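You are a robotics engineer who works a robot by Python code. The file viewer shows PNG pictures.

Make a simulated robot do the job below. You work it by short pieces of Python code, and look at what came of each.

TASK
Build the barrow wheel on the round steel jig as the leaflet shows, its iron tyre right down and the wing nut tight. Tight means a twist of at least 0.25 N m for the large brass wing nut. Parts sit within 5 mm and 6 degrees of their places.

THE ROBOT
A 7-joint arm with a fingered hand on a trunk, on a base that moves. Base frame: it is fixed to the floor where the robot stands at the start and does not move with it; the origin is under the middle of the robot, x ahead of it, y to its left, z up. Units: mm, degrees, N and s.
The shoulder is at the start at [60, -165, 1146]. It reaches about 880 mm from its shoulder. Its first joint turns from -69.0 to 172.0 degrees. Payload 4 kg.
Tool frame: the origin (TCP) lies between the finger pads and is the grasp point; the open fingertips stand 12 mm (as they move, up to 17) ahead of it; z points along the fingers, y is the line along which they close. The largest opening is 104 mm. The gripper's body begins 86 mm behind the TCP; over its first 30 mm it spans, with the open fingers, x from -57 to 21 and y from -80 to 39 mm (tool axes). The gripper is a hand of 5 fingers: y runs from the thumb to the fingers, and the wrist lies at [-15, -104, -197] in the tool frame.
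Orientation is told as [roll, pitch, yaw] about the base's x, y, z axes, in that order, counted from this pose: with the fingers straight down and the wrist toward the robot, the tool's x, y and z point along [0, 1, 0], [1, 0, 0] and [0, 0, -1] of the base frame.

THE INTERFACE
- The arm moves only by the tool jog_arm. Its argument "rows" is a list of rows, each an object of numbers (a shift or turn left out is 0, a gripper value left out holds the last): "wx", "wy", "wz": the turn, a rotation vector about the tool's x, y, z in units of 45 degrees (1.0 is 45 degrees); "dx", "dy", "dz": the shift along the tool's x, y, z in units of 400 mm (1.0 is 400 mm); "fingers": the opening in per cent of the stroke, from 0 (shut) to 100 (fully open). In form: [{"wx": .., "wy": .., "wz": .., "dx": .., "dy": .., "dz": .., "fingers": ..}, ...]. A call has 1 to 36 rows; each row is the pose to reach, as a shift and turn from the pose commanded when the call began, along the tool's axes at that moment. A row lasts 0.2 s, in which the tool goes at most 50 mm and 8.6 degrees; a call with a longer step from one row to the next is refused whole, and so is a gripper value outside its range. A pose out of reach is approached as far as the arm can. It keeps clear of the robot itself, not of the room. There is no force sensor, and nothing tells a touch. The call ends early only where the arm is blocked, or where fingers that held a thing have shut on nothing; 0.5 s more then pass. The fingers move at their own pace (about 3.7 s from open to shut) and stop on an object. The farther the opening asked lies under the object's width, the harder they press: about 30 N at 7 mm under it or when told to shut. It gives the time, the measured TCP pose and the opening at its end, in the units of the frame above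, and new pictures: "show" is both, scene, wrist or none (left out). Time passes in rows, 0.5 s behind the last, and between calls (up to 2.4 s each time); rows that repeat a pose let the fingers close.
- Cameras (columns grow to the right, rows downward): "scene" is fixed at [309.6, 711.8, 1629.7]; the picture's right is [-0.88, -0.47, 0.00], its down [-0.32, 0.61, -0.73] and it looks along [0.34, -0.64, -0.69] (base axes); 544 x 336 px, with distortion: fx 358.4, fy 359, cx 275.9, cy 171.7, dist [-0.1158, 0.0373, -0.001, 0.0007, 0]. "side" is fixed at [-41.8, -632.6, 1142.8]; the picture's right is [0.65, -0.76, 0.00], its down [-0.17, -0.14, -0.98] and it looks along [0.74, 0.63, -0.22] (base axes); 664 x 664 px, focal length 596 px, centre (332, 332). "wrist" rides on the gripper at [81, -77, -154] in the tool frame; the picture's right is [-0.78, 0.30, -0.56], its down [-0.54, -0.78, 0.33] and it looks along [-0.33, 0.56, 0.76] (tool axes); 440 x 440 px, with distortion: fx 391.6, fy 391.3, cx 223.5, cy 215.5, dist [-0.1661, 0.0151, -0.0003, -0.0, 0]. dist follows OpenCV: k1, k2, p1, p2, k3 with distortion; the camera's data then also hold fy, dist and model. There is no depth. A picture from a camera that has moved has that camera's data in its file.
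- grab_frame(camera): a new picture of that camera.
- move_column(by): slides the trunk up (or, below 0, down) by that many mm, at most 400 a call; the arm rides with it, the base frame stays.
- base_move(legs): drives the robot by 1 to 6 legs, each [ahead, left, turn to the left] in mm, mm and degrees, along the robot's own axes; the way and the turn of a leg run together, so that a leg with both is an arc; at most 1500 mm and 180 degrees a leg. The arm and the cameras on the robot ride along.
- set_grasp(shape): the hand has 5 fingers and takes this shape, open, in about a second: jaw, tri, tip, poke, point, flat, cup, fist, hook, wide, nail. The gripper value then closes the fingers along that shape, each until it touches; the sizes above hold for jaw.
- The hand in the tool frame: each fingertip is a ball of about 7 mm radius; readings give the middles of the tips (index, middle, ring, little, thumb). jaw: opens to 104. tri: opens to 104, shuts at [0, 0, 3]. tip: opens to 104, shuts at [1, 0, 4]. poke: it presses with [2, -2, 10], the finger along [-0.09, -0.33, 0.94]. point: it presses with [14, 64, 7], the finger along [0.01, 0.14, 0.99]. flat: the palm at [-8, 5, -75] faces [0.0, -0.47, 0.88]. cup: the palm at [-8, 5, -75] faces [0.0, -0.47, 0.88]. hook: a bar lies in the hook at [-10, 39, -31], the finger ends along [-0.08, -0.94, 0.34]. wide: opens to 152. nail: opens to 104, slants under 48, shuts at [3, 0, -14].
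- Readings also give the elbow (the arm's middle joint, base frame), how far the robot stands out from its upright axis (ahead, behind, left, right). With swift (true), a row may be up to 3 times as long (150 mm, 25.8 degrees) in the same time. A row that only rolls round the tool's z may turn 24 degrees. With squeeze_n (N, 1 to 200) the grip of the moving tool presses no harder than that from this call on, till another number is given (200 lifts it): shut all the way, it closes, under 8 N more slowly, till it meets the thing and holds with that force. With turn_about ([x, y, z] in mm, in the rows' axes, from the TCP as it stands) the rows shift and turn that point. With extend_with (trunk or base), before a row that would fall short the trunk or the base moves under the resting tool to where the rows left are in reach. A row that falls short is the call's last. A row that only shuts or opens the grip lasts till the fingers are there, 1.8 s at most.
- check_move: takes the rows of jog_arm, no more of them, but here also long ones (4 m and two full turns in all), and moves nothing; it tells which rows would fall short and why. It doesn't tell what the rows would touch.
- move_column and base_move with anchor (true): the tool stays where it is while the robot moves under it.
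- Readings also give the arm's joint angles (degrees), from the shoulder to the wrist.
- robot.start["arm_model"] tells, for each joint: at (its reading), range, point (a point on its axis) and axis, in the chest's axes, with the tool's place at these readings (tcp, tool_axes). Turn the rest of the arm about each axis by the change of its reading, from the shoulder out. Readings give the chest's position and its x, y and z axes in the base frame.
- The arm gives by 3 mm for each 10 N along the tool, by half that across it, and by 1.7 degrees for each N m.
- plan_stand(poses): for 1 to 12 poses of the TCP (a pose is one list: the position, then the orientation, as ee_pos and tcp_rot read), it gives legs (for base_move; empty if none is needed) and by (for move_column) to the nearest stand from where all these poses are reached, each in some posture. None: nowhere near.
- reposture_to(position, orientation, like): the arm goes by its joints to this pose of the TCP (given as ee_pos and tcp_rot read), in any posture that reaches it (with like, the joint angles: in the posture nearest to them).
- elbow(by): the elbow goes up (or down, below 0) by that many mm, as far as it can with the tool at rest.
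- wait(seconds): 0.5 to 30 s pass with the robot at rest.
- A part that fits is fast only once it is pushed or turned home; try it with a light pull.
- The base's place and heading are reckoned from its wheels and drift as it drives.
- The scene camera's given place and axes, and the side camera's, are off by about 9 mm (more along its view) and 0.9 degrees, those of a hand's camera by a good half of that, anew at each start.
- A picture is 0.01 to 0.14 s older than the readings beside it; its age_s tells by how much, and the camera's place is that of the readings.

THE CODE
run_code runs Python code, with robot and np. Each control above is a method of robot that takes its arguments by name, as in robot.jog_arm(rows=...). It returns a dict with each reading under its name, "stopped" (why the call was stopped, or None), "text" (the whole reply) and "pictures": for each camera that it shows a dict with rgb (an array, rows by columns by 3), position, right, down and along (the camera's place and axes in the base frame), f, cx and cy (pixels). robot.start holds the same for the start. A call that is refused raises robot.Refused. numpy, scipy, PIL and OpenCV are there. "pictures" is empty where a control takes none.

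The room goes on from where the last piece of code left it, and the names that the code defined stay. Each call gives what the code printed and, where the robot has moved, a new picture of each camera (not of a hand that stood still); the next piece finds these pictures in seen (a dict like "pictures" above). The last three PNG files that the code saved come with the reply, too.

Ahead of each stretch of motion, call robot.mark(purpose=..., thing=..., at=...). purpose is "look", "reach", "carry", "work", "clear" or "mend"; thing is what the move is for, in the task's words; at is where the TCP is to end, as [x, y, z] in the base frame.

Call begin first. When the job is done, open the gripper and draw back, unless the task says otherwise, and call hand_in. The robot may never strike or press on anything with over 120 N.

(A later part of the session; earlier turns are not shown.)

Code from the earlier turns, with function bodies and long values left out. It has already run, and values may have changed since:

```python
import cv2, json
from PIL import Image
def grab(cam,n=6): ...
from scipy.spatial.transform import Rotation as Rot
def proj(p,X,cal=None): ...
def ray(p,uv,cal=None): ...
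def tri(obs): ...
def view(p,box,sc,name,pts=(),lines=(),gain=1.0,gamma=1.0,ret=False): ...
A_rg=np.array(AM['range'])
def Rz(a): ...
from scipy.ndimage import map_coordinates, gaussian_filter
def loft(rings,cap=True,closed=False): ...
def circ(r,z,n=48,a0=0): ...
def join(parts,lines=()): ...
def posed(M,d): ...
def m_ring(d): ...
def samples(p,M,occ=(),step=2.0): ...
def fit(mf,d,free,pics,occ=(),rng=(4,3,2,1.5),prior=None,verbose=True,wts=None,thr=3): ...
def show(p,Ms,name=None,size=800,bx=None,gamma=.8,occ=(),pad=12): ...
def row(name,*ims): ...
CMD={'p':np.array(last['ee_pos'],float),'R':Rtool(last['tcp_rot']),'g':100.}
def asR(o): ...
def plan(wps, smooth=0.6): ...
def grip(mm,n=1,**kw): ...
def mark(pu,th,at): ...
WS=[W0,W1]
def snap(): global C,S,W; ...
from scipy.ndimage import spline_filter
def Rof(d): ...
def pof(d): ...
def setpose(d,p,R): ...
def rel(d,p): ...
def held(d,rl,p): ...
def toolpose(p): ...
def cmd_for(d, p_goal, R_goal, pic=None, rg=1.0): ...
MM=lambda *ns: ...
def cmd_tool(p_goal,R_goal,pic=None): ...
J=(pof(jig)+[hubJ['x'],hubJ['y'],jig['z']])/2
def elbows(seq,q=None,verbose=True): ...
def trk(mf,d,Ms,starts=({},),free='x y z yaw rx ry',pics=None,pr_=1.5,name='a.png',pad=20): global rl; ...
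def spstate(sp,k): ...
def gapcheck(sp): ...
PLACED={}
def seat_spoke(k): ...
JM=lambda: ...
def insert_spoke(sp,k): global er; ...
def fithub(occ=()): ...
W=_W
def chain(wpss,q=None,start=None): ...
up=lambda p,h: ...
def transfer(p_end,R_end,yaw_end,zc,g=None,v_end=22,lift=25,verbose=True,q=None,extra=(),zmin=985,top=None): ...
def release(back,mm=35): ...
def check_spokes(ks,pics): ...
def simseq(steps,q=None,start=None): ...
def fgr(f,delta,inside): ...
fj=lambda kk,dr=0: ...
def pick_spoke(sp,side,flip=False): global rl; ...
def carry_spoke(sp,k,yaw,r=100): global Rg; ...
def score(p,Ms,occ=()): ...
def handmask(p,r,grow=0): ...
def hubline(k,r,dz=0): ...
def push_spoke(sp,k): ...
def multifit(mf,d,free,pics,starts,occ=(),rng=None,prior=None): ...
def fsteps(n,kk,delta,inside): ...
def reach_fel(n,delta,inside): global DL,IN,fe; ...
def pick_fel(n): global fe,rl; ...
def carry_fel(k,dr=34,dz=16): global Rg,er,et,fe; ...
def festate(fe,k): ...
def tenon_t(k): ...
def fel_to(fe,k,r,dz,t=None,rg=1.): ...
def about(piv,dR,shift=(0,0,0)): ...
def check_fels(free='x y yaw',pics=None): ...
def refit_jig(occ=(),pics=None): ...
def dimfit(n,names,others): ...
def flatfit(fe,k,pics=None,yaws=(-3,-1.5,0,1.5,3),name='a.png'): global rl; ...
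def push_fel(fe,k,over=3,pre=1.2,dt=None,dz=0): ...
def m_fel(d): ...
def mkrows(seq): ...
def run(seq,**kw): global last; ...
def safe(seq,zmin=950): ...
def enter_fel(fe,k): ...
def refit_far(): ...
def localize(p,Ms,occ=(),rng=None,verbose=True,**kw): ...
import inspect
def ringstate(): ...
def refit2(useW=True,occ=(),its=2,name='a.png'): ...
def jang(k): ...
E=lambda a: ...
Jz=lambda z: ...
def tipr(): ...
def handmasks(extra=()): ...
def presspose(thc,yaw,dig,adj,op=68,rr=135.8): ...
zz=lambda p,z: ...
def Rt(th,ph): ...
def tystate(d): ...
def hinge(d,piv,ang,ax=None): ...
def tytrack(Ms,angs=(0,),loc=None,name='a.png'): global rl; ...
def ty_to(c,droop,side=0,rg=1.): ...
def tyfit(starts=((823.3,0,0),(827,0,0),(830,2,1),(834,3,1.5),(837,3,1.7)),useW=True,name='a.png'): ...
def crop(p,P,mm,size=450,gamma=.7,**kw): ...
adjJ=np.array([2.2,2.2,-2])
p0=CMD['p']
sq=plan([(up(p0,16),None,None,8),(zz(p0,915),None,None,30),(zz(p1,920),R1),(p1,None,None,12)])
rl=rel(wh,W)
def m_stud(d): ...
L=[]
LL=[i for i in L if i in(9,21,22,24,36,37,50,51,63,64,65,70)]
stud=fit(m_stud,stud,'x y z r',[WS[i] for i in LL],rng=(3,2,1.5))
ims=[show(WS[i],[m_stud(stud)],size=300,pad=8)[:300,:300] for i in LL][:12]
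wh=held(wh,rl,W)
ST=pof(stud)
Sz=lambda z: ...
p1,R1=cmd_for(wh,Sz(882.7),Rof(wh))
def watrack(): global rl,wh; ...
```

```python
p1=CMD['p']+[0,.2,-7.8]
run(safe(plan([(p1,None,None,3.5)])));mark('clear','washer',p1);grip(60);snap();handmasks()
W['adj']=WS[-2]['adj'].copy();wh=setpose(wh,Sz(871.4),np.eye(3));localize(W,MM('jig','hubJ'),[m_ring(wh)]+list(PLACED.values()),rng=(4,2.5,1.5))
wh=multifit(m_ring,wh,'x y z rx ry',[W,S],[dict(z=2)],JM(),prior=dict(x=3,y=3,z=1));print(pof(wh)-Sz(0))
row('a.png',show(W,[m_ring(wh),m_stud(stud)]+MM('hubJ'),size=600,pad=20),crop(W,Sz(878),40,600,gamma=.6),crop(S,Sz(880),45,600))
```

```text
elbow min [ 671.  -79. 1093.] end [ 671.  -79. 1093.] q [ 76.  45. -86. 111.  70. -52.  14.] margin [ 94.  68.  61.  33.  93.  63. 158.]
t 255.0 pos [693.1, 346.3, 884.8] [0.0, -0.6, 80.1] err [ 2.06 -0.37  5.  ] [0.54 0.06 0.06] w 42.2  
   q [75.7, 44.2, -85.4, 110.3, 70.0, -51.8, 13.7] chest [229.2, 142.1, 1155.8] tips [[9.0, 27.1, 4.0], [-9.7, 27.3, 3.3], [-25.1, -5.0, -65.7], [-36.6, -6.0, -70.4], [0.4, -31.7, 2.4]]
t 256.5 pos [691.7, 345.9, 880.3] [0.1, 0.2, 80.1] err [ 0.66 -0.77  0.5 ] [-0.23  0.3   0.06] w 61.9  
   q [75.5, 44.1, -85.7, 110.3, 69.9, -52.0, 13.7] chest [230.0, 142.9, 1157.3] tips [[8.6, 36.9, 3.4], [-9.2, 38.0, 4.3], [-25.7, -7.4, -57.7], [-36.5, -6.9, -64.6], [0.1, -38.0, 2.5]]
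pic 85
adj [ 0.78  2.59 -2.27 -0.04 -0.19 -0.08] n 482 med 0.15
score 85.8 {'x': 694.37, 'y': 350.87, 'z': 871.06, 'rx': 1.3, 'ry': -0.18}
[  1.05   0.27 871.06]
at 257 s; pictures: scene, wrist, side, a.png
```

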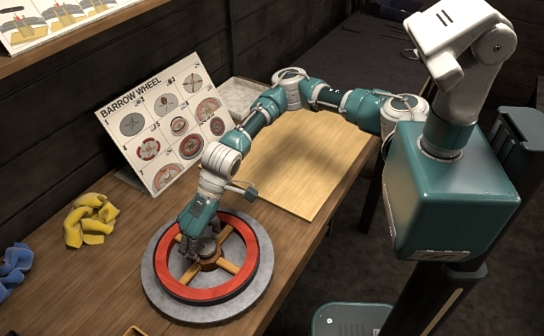

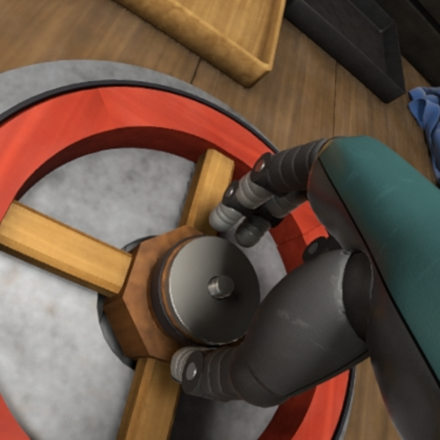

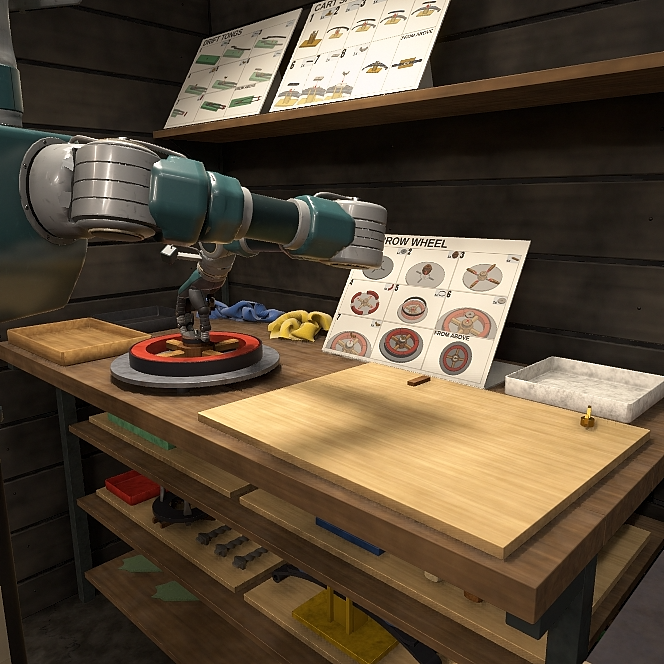

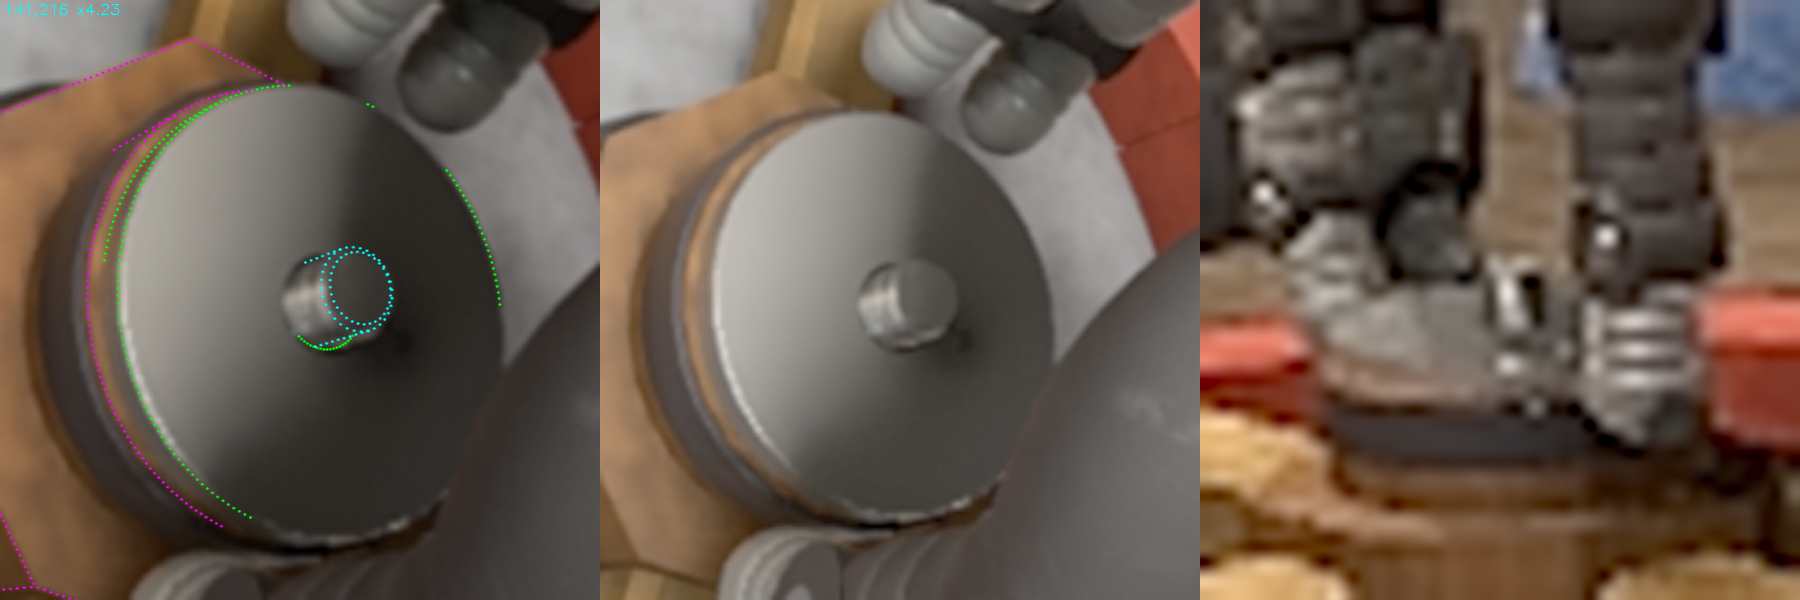

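```python
PLACED['wash']=m_ring(dict(wh,rx=0,ry=0))
S2=grab('side',8);C2=grab('scene',8)
def grid(p,bx,sc,gamma=.6,step=5,**kw):
    im=view(p,bx,sc,None,gamma=gamma,ret=True,**kw)
    for x in range(int(np.ceil(bx[0]/step)*step),bx[2],step):
        cv2.putText(im,str(x),(int((x-bx[0])*sc)-12,12),0,.4,(0,255,255))
        for y in range(int(np.ceil(bx[1]/step)*step),bx[3],step): cv2.circle(im,(int((x-bx[0])*sc),int((y-bx[1])*sc)),1,(0,255,0),-1)
    for y in range(int(np.ceil(bx[1]/step)*step),bx[3],step): cv2.putText(im,str(y),(0,int((y-bx[1])*sc)+4),0,.4,(0,255,255))
    return im
row('a.png',grid(WS[49],(295,345,375,440),800/95,step=10),grid(S2,(574,398,602,434),800/36)[:800],grid(C2,(274,86,296,112),800/26)[:800])
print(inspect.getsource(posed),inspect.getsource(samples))
```

```text
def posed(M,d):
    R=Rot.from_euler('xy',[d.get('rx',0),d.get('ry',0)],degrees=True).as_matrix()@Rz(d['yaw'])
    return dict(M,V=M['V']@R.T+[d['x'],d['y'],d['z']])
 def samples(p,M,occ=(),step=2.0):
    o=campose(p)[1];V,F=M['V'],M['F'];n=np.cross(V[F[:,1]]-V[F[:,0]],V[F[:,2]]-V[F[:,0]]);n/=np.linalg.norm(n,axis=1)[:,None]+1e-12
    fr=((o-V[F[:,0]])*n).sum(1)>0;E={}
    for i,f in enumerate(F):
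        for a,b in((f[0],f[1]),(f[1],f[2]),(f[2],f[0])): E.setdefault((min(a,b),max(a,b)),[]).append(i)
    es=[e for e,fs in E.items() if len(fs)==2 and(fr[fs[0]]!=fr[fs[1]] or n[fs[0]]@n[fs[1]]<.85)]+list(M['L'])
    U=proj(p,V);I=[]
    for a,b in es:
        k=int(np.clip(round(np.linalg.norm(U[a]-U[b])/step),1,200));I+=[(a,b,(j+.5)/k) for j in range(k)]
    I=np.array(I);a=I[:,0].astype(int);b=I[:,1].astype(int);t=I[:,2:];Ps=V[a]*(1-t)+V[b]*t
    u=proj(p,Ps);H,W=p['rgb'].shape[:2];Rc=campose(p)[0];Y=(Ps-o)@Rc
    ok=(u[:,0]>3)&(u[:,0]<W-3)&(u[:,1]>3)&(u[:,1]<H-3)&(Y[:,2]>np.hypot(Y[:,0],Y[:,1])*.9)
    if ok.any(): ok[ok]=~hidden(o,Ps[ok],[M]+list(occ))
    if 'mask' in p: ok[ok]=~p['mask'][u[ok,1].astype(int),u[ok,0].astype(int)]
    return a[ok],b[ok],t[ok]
at 257 s; pictures: a.png
```

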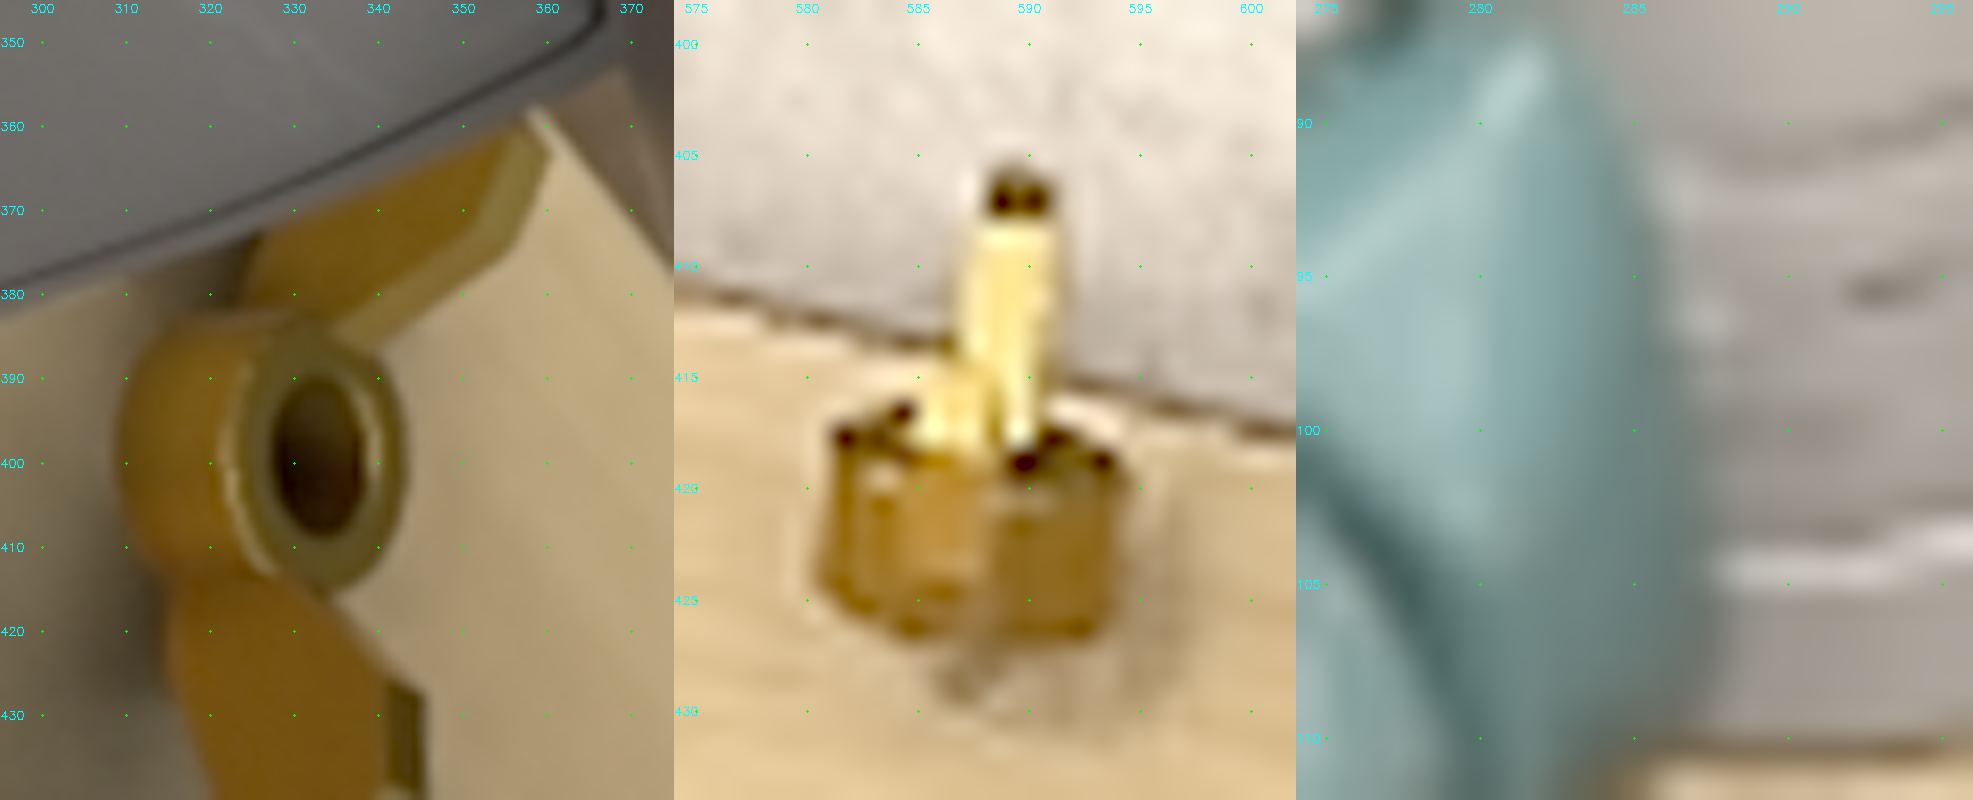

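```python
X,r_=tri([(WS[49],(333,399.3)),(S2,(587.5,418.3))]);print(X,r_)
def m_nut(d):
    parts=[loft([circ(d['rh'],d['H'],32),circ(d['rt'],d['H'],32),circ(d['rb'],0,32),circ(d['rh'],0,32)],closed=True)]
    pr=np.array([[7.5,d['z0']],[d['x1'],d['z1']],[d['x2'],d['z2']],[d['x3'],d['z3']],[d['x4'],d['z4']],[7.5,d['z5']]])
    for a in(0,180): parts.append(loft([np.c_[pr[:,0],np.full(6,s*d['t']/2),pr[:,1]]@Rz(a).T for s in(1,-1)]))
    return posed(join(parts),d)
for yw in(16,18,20):
  def onpl(p,uv,off):
    t,d=ray(p,uv);n=E(yw+90);P=t+d*((X-t)@n+off)/(d@n);return [round((P-X)@E(yw),1),round(P[2]-812.5,1)]
  print(yw,[onpl(WS[49],u,2.3) for u in[(323,381),(326.5,372.5),(357,360),(351.5,371.5),(334,383.5),(328,413.5),(340.5,425.5),(341,437),(315,413),(314.5,423),(320,439)]])
row('a.png',grid(WS[48],(250,380,310,440),800/60,step=10),grid(WS[82]['C'],(274,88,296,110),800/22)[:800])
```

```text
[ 844.33 -392.09  823.69] [-0.13  0.01  0.23 -0.25]
16 [[np.float64(10.3), np.float64(3.1)], [np.float64(15.5), np.float64(4.8)], [np.float64(22.0), np.float64(26.5)], [np.float64(15.4), np.float64(23.7)], [np.float64(8.6), np.float64(12.1)], [np.float64(-8.8), np.float64(11.5)], [np.float64(-15.0), np.float64(22.0)], [np.float64(-21.0), np.float64(23.7)], [np.float64(-8.9), np.float64(1.5)], [np.float64(-14.7), np.float64(2.6)], [np.float64(-23.3), np.float64(9.1)]]
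18 [[np.float64(10.3), np.float64(3.5)], [np.float64(15.4), np.float64(5.3)], [np.float64(21.8), np.float64(27.2)], [np.float64(15.3), np.float64(24.2)], [np.float64(8.6), np.float64(12.4)], [np.float64(-8.7), np.float64(11.2)], [np.float64(-14.8), np.float64(21.5)], [np.float64(-20.9), np.float64(23.0)], [np.float64(-8.8), np.float64(1.2)], [np.float64(-14.6), np.float64(2.1)], [np.float64(-23.1), np.float64(8.4)]]
20 [[np.float64(10.3), np.float64(3.8)], [np.float64(15.3), np.float64(5.8)], [np.float64(21.6), np.float64(27.8)], [np.float64(15.2), np.float64(24.6)], [np.float64(8.6), np.float64(12.7)], [np.float64(-8.5), np.float64(11.0)], [np.float64(-14.7), np.float64(21.1)], [np.float64(-20.7), np.float64(22.4)], [np.float64(-8.7), np.float64(0.9)], [np.float64(-14.4), np.float64(1.6)], [np.float64(-23.0), np.float64(7.6)]]
at 257 s; pictures: a.png
```

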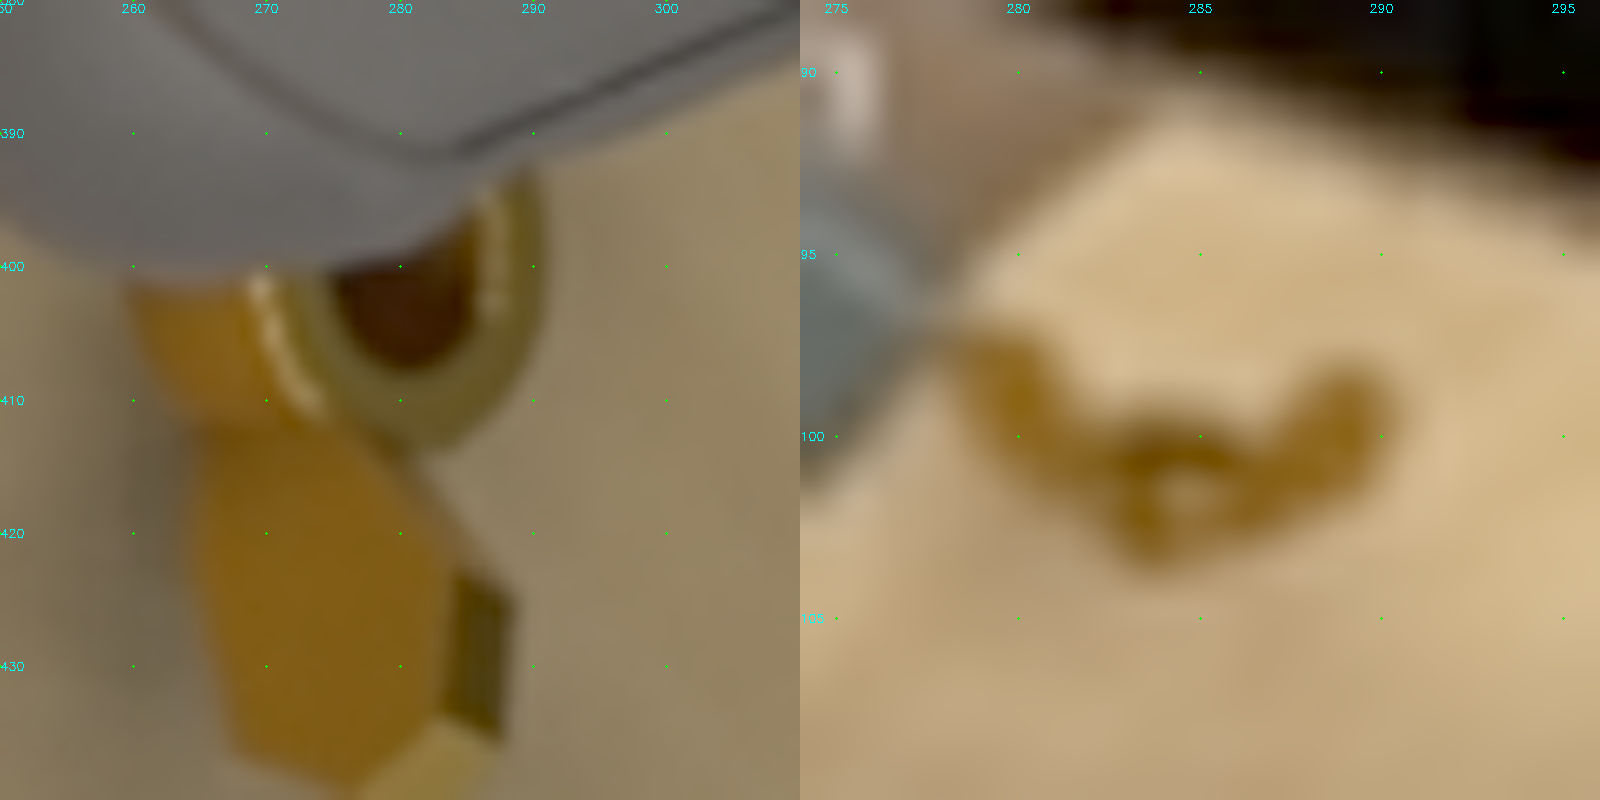

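```python
yw=11
print([onpl(WS[48],u,2.3) for u in[(264.5,412),(264,421),(267.5,437),(277,439.5),(283,433.7),(284,422.5),(275,412)]])
def m_nut(d):
    parts=[loft([circ(d['rh'],d['H'],32),circ(d['rt'],d['H'],32),circ(d['rb'],0,32),circ(d['rh'],0,32)],closed=True)]
    pr=np.array([[7.8,d['z0']]]+[[d['x%d'%i],d['z%d'%i]] for i in range(1,6)]+[[7.8,d['z6']]])
    for a in(0,180): parts.append(loft([np.c_[pr[:,0],np.full(7,s*d['t']/2),pr[:,1]]@Rz(a).T for s in(1,-1)]))
    return posed(join(parts),d)
nut=dict(x=X[0],y=X[1],z=812.5,yaw=11,rx=0,ry=0,rh=5.3,rt=9.2,rb=10,H=11.3,t=4,z0=2,x1=15,z1=3.7,x2=25,z2=12,x3=25,z3=20,x4=21.5,z4=25,x5=15.2,z5=22.8,z6=11)
pp=[WS[49],WS[48],S2,WS[82]['C']]
nut=fit(m_nut,nut,'x y yaw',pp,rng=(3,2,1.5))
nut=fit(m_nut,nut,'x y yaw rh rt rb H t z0 x1 z1 x2 z2 x3 z3 x4 z4 x5 z5 z6',pp,rng=(2,1.5,1.5),prior={k:.7 for k in nut})
row('a.png',*[show(p,[m_nut(nut)],size=450,pad=6) for p in pp])
```

```text
[[np.float64(-10.4), np.float64(1.4)], [np.float64(-16.3), np.float64(3.7)], [np.float64(-26.0), np.float64(11.6)], [np.float64(-26.6), np.float64(20.8)], [np.float64(-22.7), np.float64(24.5)], [np.float64(-15.8), np.float64(22.6)], [np.float64(-9.8), np.float64(11.6)]]
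{'x': 844.27, 'y': -391.98, 'yaw': 12.18} n 575 med 0.37
{'x': 844.29, 'y': -392.1, 'yaw': 12.19, 'rh': 5.37, 'rt': 9.25, 'rb': 9.17, 'H': 11.38, 't': 4.55, 'z0': 1.91, 'x1': 15.05, 'z1': 3.64, 'x2': 25.67, 'z2': 10.8, 'x3': 26.6, 'z3': 20.02, 'x4': 22.42, 'z4': 24.64, 'x5': 15.44, 'z5': 22.77, 'z6': 10.89} n 614 med 0.29
at 257 s; pictures: a.png
```

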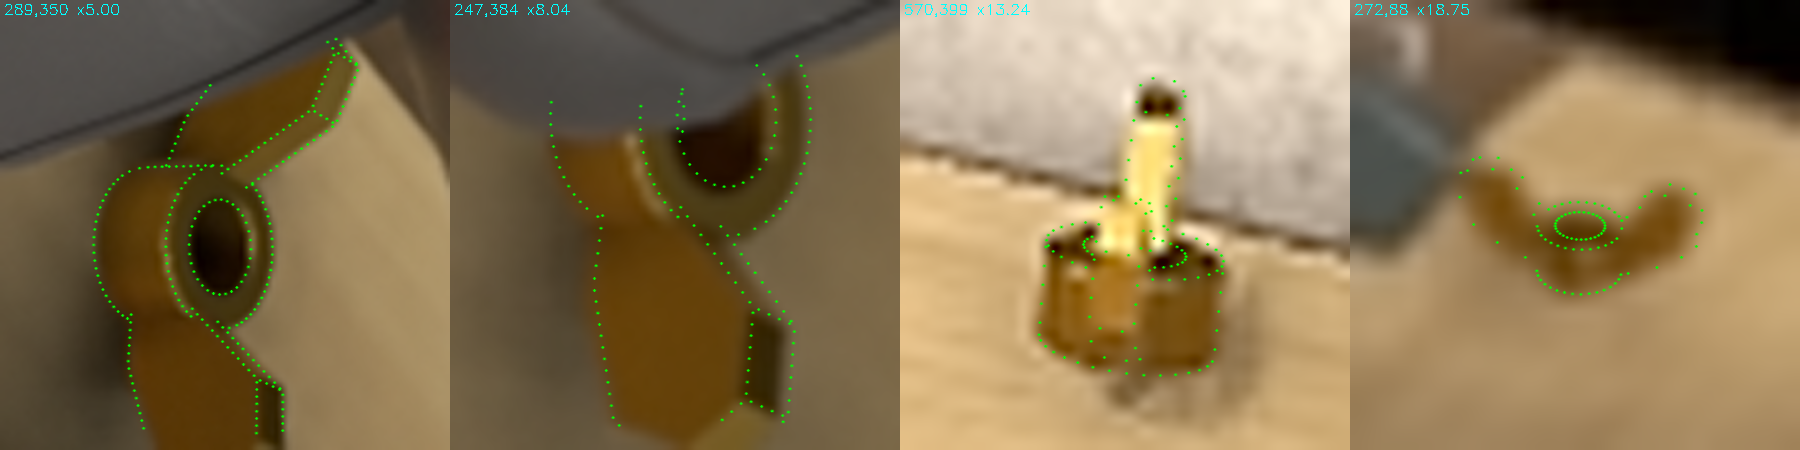

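```python
pn=pof(nut)
for y in(102.2,-77.8):
    print('--',y);simseq([('nut',pn+[0,0,14],y),('stud',Jz(905),140)])
print(A_rg.T)
q=np.array([77,40,-85,95,108,-68,-70.])
for y1 in(-20,-40,-60,-90):
    elbows([(Jz(897),asR(y),None) for y in np.arange(140,y1-1,-5)],q)
```

```text
-- 102.2
nut path: rows 24 bow 0 f [0.1  0.35] elbow z 1096 q [  75.   70.  -82.    8.  122. -109. -134.] margin [92. 52. 62.  6. 32.  5. 38.]
stud path: rows 23 bow 0 f [0 0] elbow z 1099 q [ 78.  33. -81.  85. 114. -76. -68.] margin [92. 56. 65.  6. 34.  4. 36.]
-- -77.8
nut path: rows 27 bow 70 f [0.33 0.67] elbow z 1096 q [ 66.  90. -91.  68.  59. -65.  96.] margin [93. 50. 56. 25. 93. 40. 76.]
stud path: rows 33 bow 0 f [0.33 0.67] elbow z 1092 q [ 76.  33. -79.  85. 112. -77. -68.] margin [94. 40. 57. 22. 52. 38. 76.]
[[ -66.  -23. -147.    2. -164. -115. -172.]
 [ 170.  147.  147.  144.  164.  115.  172.]]
elbow min [ 681.   65. 1083.] end [ 681.   65. 1083.] q [  77.   20.  -86.  106.   47. -115.  122.] margin [87. 43. 55. 26. 49.  0. 50.]
elbow min [ 681.   65. 1083.] end [ 683.   97. 1128.] q [  85.   15.  -95.   98.   64. -115.  144.] margin [85. 38. 52. 26. 49.  0. 28.]
elbow min [ 681.   65. 1083.] end [ 677.  121. 1151.] q [  90.   11. -100.   89.   78. -115.  161.] margin [80. 34. 47. 26. 49.  0. 11.]
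elbow min [ 681.   65. 1083.] end [ 671.  141. 1160.] q [  91.    8. -103.   76.   96. -115.  172.] margin [79. 31. 44. 26. 49.  0.  0.]
at 257 s; pictures: none, as the robot has not moved
```

```python
Rg=asR(-77.8);pg=pn+[0,0,12.2]-Rg@[0,2,0];adj0=np.array([-1.5,-2.5,-1.5])
mark('reach','wing nut',pg)
sq,q=transfer(pg-adj0+[0,0,32],Rg,-77.8,925,g=None)
sq=[(p,R,None if i<4 else 34/1.04) for i,(p,R,g) in enumerate(sq)]
run(safe(sq));CMD['yaw']=-77.8;snap();handmasks()
W['adj']=np.r_[adj0,0,0,0];best=None
for dx in(-3,0,3):
  for dy in(-3,0,3):
    W['adj']=np.r_[adj0+[dx,dy,0],0,0,0];localize(W,[m_nut(nut)]+MM('board'),[],rng=(4,3,2,1.5),verbose=False);sc=score(W,[m_nut(nut)]+MM('board'))
    if best is None or sc>best[0]: best=(sc,W['adj'].copy())
W['adj']=best[1];print(best,toolpose(W)[0]-pg)
row('a.png',show(W,[m_nut(nut)]+MM('board'),size=800,bx=(0,0,440,440)),show(W,[m_nut(nut)],size=800))
```

```text
path: rows 27 bow 70 f [0.33 0.67] elbow z 1096 q [ 70.  92. -89.  71.  58. -70.  94.] margin [91. 50. 58. 24. 91. 37. 78.]
elbow min [ 671.  -79. 1096.] end [ 504. -283. 1154.] q [ 70.  92. -89.  71.  58. -70.  94.] margin [91. 50. 58. 24. 91. 37. 78.]
t 262.5 pos [845.1, -386.9, 858.6] [-0.1, 0.1, -78.0] err [-0.26  0.74  0.4 ] [ 0.08  0.12 -0.2 ] w 31.6  
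   q [67.1, 92.2, -86.2, 72.7, 57.5, -71.2, 95.2] chest [229.2, 137.3, 1157.0] tips [[8.4, 24.0, 4.0], [-9.2, 24.9, 3.4], [-24.7, -7.1, -55.4], [-36.1, -7.5, -60.8], [1.0, -25.6, 3.0]]
pic 86
(np.float64(146.14482373181892), array([-0.55, -1.98, -0.87, -0.11, -0.06, -0.07])) [-0.71  0.37 33.31]
at 262 s; pictures: scene, wrist, side, a.png
```

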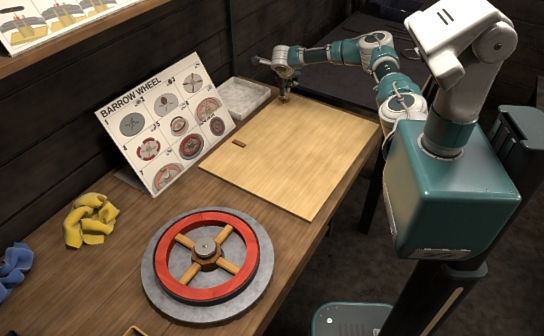

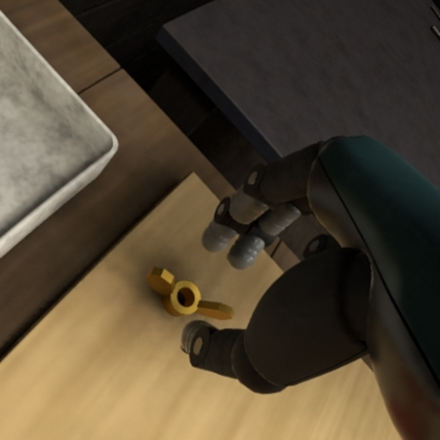

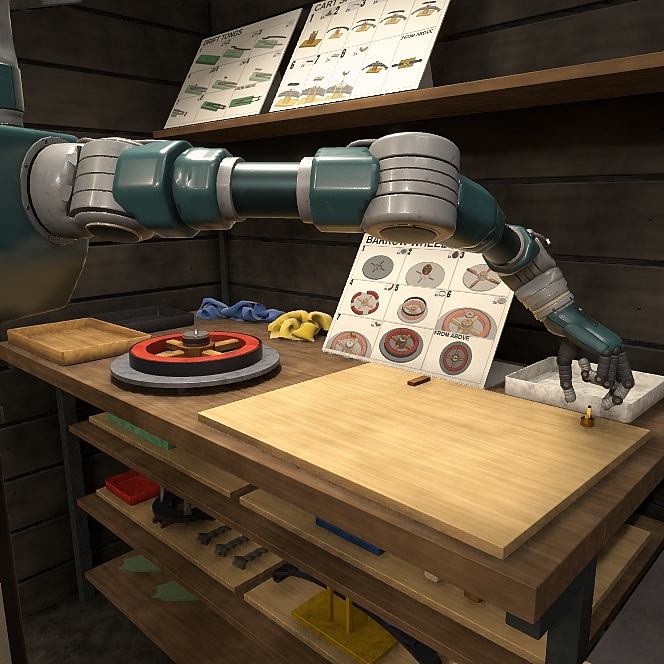

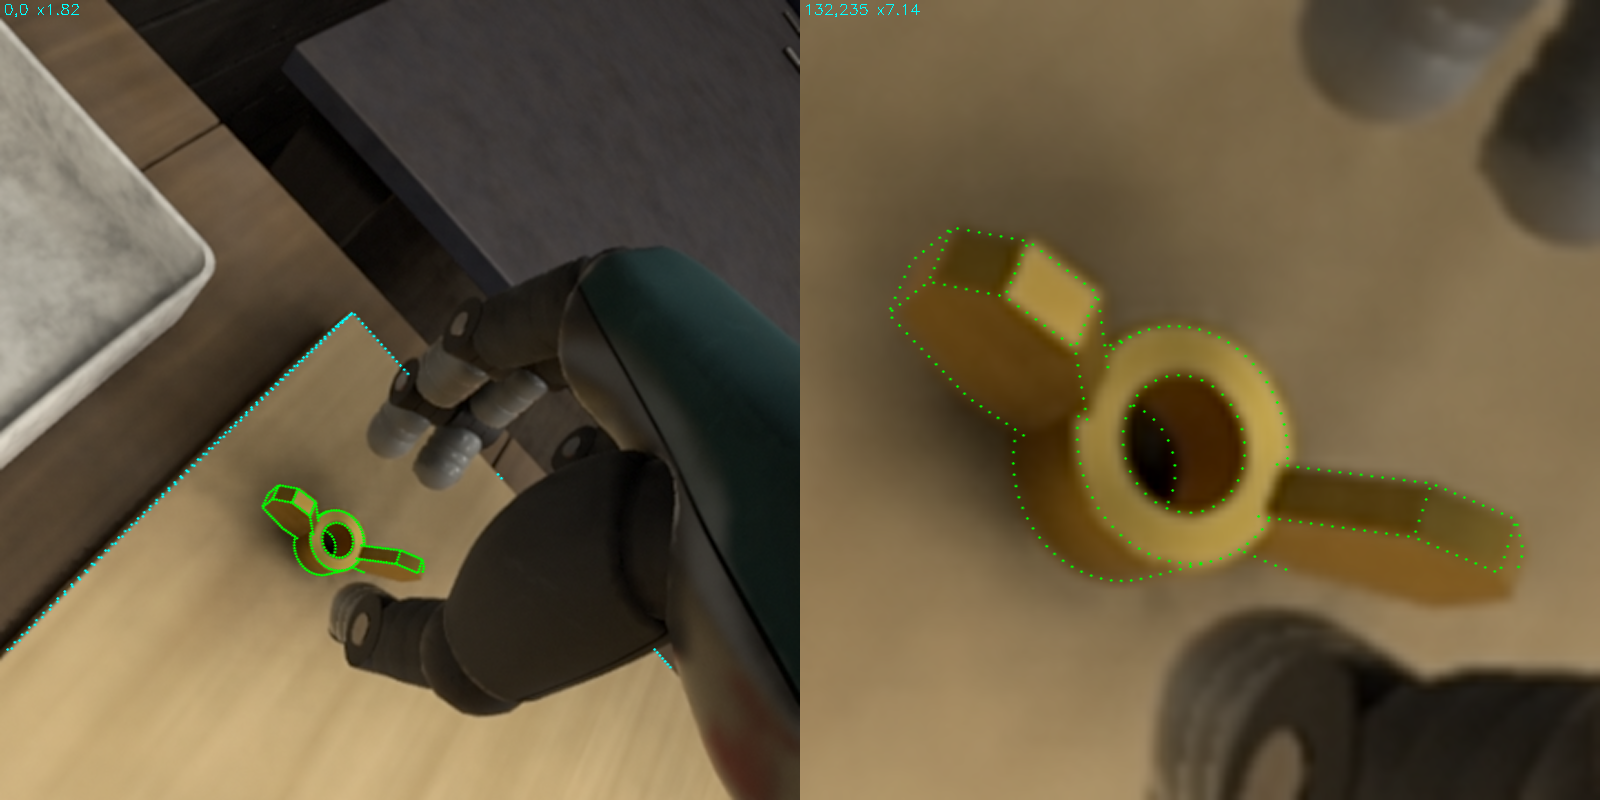

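```python
p1,R1=cmd_tool(pg+[0,0,-.7],Rg)
run(safe(plan([(up(p1,16),R1,None,10),(p1,R1,27,6)])));grip(0,squeeze_n=12);snap();handmasks()
W['adj']=WS[-2]['adj'].copy();localize(W,MM('board'),[m_nut(nut)],rng=(3,2,1.5));print(toolpose(W)[0]-pg)
nt=multifit(m_nut,nut,'x y z yaw rx ry',[W],[dict(yaw=a,y=b) for a in(-8,0,8) for b in(-2,0,2)],prior=dict(x=3,y=3,z=.5));rl=rel(nt,W);print(rl[0])
row('a.png',show(W,[m_nut(nt)],size=800,pad=20,gamma=.6),show(S,[m_nut(nt)],size=800,pad=20))
```

```text
elbow min [ 514. -283. 1146.] end [ 514. -283. 1146.] q [ 64.  89. -89.  69.  59. -66.  97.] margin [103.  56.  58.  67. 105.  45.  75.]
t 263.9 pos [846.9, -389.6, 826.5] [0.1, 0.1, -77.6] err [ 0.82 -1.58  2.31] [ 0.04 -0.12 -0.09] w 26.0  
   q [64.0, 89.8, -88.3, 69.5, 58.5, -66.2, 96.9] chest [229.1, 138.4, 1157.5] tips [[9.6, 21.4, 4.0], [-8.7, 20.8, 4.7], [-25.5, -6.7, -56.2], [-35.9, -8.3, -61.5], [-0.1, -22.0, 3.1]]
t 265.6 pos [846.5, -386.2, 827.1] [0.3, 0.5, -77.3] err [0.42 1.82 2.91] [ 0.47 -0.23  0.21] w 6.5  
   q [64.0, 89.8, -88.3, 69.3, 59.0, -65.9, 96.6] chest [228.1, 140.4, 1156.6] tips [[8.2, 7.0, 4.6], [-9.1, 10.0, 4.1], [-24.8, -7.4, -60.4], [-35.8, -7.4, -65.8], [0.0, -16.1, 3.3]]
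pic 87
adj [-0.89 -2.03  1.09 -0.04 -0.03  0.  ] n 71 med 0.49
[1.82 1.42 3.1 ]
score 26.4 {'x': 842.6, 'y': -389.78, 'z': 812.48, 'yaw': 10.27, 'rx': 3.12, 'ry': -1.48}
[-3.3   0.5  15.31]
at 266 s; pictures: scene, wrist, side, a.png
```

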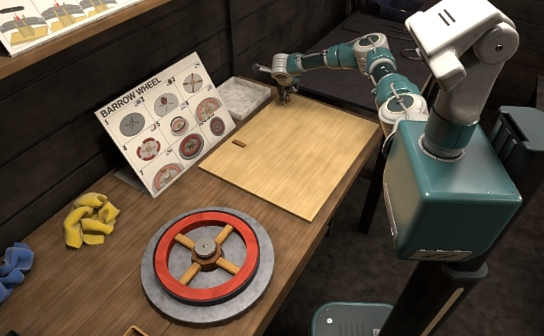

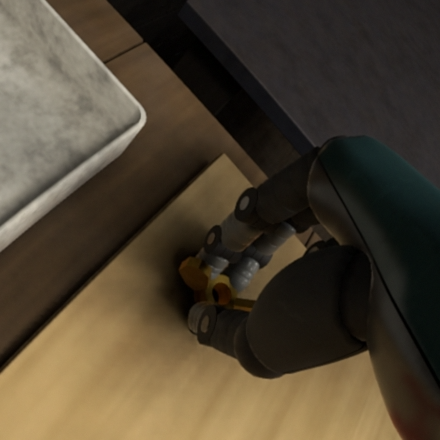

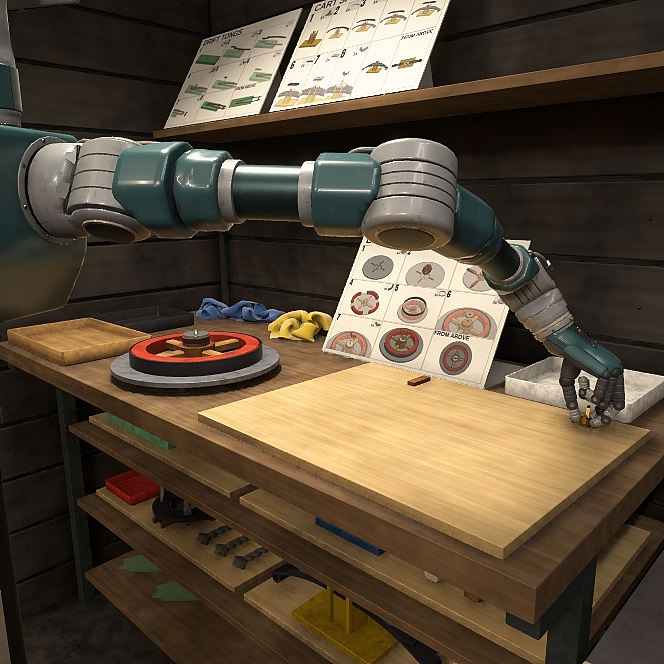

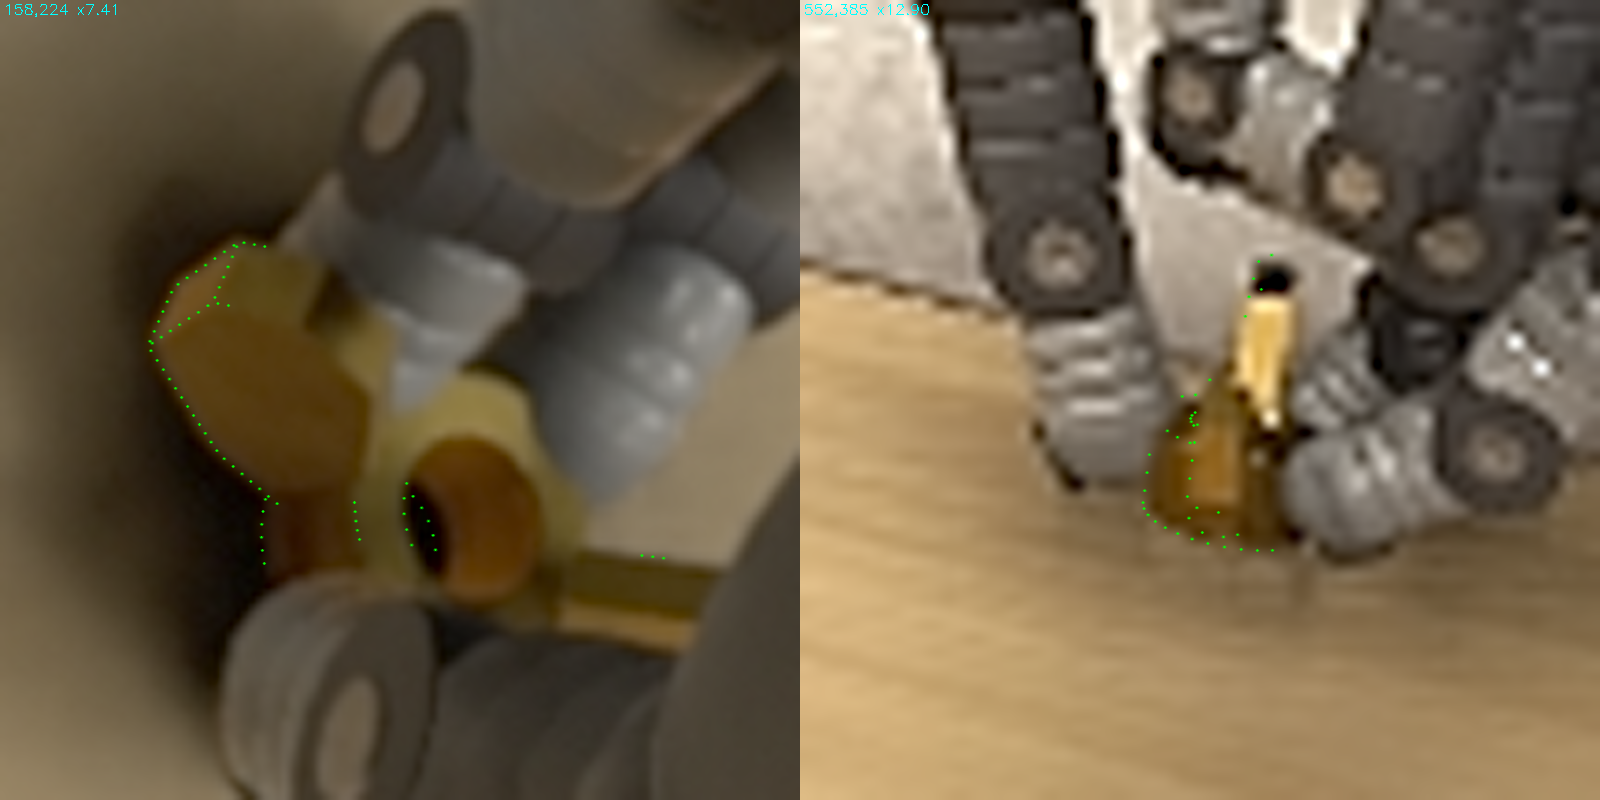

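```python
def nutmask(p):
    im=cv2.GaussianBlur(p['rgb'].astype(np.float32),(0,0),.7);b=(im[...,2]<.42*im[...,0])&(im[...,0]>14)&(im[...,1]>.5*im[...,0])
    b[:200]=0;b[:,:140]=0;b[:,275:]=0;b[360:]=0
    b=cv2.dilate(cv2.morphologyEx(b.astype(np.uint8),cv2.MORPH_OPEN,np.ones((2,2))),np.ones((4,4)))>0
    q=dict(p);q['mask']=p['mask']&~b
    im=255*(p['rgb'].astype(float)/255)**.6*1.3;q['g']=[spline_filter(gaussian_filter(im[...,c],.5)) for c in range(3)];return q
def nutfit(d,starts=({},),pics=None,free='x y z yaw rx ry',occ=(),name='a.png',extra=()):
    global rl
    Wn=nutmask(W);d=multifit(m_nut,d,free,[Wn]+(pics or[]),starts,occ,prior=dict(x=2,y=2,z=1));rl=rel(d,W)
    print('in tool',rl[0],'rot',np.degrees(Rot.from_matrix(rl[1]@np.diag([1,-1,-1])).as_rotvec()))
    row(name,show(Wn,[m_nut(d)]+list(extra),size=700,pad=25,gamma=.6),show({k:v for k,v in S.items() if k!='mask'},[m_nut(d)]+list(extra),size=700,pad=14),crop(S,pof(d)+[0,0,8],40,700)[:,100:600]);return d
nt=nutfit(nt,[dict(x=2),dict(z=2,x=2)])
mark('carry','wing nut',Jz(895))
run(safe(plan([(up(CMD['p'],24),None,None,8)])));snap();handmasks();W['adj']=WS[86]['adj'].copy()
nt=nutfit(held(nt,rl,W),[dict(yaw=a,y=b) for a in(-6,0,6) for b in(-2,0,2)])
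```

```text
score 69.9 {'x': 842.82, 'y': -389.79, 'z': 813.58, 'yaw': 10.72, 'rx': 0.9, 'ry': -0.95}
in tool [-3.08  0.54 14.2 ] rot [0.16 0.91 1.85]
elbow min [ 513. -279. 1147.] end [ 506. -283. 1152.] q [ 66.  91. -87.  70.  59. -68.  94.] margin [104.  56.  58.  66. 105.  47.  76.]
t 267.1 pos [847.4, -387.5, 847.6] [-0.2, 0.1, -77.5] err [ 1.32  0.52 -0.59] [-0.03  0.17  0.01] w 7.0  
   q [65.3, 91.4, -86.1, 71.3, 57.9, -69.3, 95.2] chest [229.5, 138.0, 1155.7] tips [[9.2, 7.9, 3.9], [-9.1, 11.5, 4.0], [-24.7, -4.5, -66.0], [-36.8, -6.5, -70.7], [-0.8, -15.1, 2.7]]
pic 88
score 73.6 {'x': 841.91, 'y': -393.57, 'z': 831.42, 'yaw': 12.2, 'rx': 3.2, 'ry': 0.68}
in tool [-3.98  1.81 15.41] rot [3.23 0.13 0.23]
at 267 s; pictures: scene, wrist, side, a.png
```

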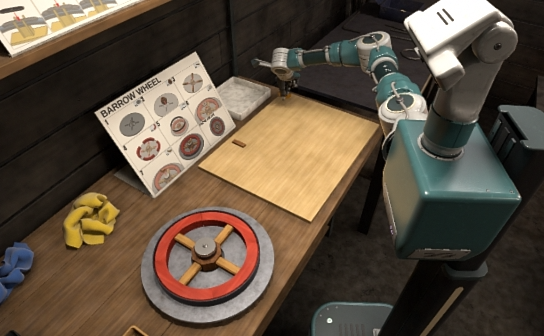

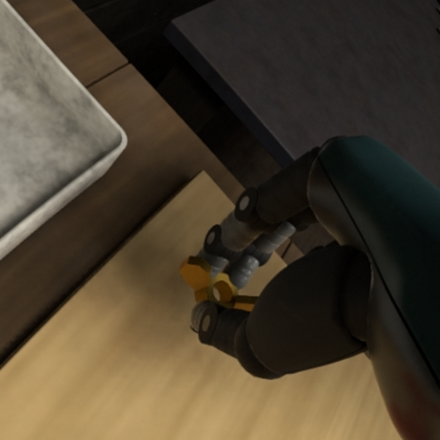

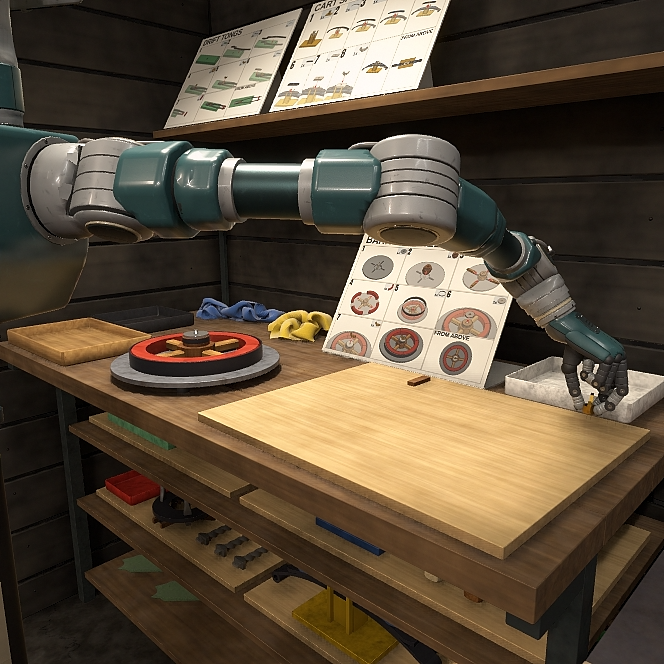

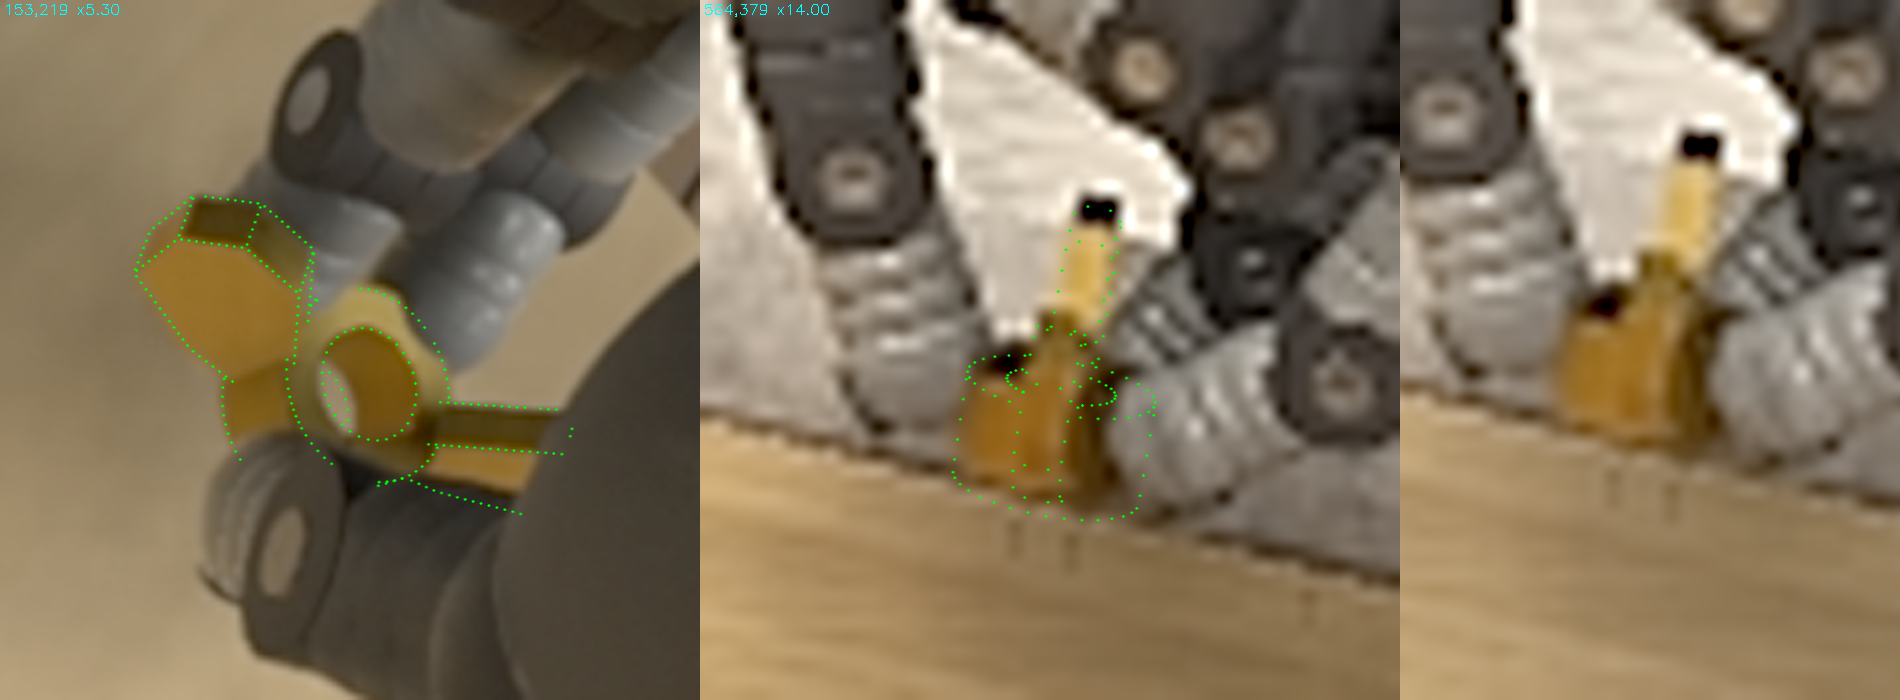

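```python
def nut_goal(yaw):
    # upright nut whose grip gives this yaw of the tool
    Rn=asR(yaw)@rl[1];return Rz(np.degrees(np.arctan2(Rn[1,0],Rn[0,0])))
adjJ=np.array([3.6,2.8,-2]);Rn=nut_goal(143);R1=Rn@rl[1].T;p1=Sz(895)-R1@rl[0]-adjJ
sq,q=transfer(p1,R1,143,940,v_end=12);run(safe(sq));CMD['yaw']=143;snap();handmasks()
LM=lambda:MM('jig','hubJ')+[PLACED['wash']]
OC=lambda:[m for n,m in PLACED.items() if n!='wash']
W['adj']=np.r_[adjJ,0,0,0];localize(W,LM(),OC()+[m_nut(held(nt,rl,W))])
nt=nutfit(held(nt,rl,W),[dict(yaw=a) for a in(-5,0,5)],extra=[m_stud(stud),PLACED['wash']]+MM('hubJ'));print(pof(nt)-Sz(0))
```

```text
path: rows 36 bow 0 f [0.33 0.67] elbow z 1085 q [ 75.  33. -76.  84. 115. -80. -71.] margin [93. 39. 61. 22. 48. 34. 78.]
elbow min [ 683.  -16. 1085.] end [ 683.  -16. 1085.] q [ 75.  33. -76.  84. 115. -80. -71.] margin [93. 39. 61. 22. 48. 34. 78.]
t 274.7 pos [688.9, 344.3, 911.0] [0.0, -3.2, 142.8] err [-0.54  1.31 -1.27] [-0.13  0.06 -0.19] w 7.0  
   q [77.1, 33.7, -79.3, 84.8, 116.6, -77.9, -71.4] chest [231.1, 142.4, 1156.3] tips [[9.3, 6.9, 4.5], [-9.2, 10.9, 3.3], [-24.7, -4.5, -66.0], [-36.8, -6.5, -70.7], [-1.9, -15.8, 2.1]]
pic 89
adj [ 5.18  1.8   0.24  0.    0.03 -0.1 ] n 603 med 0.15
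score 68.3 {'x': 693.88, 'y': 351.64, 'z': 895.26, 'yaw': -126.56, 'rx': 1.25, 'ry': 1.54}
in tool [-4.28  1.35 15.46] rot [ 1.25  0.05 -0.82]
[  0.56   1.04 895.26]
at 275 s; pictures: scene, wrist, side, a.png
```

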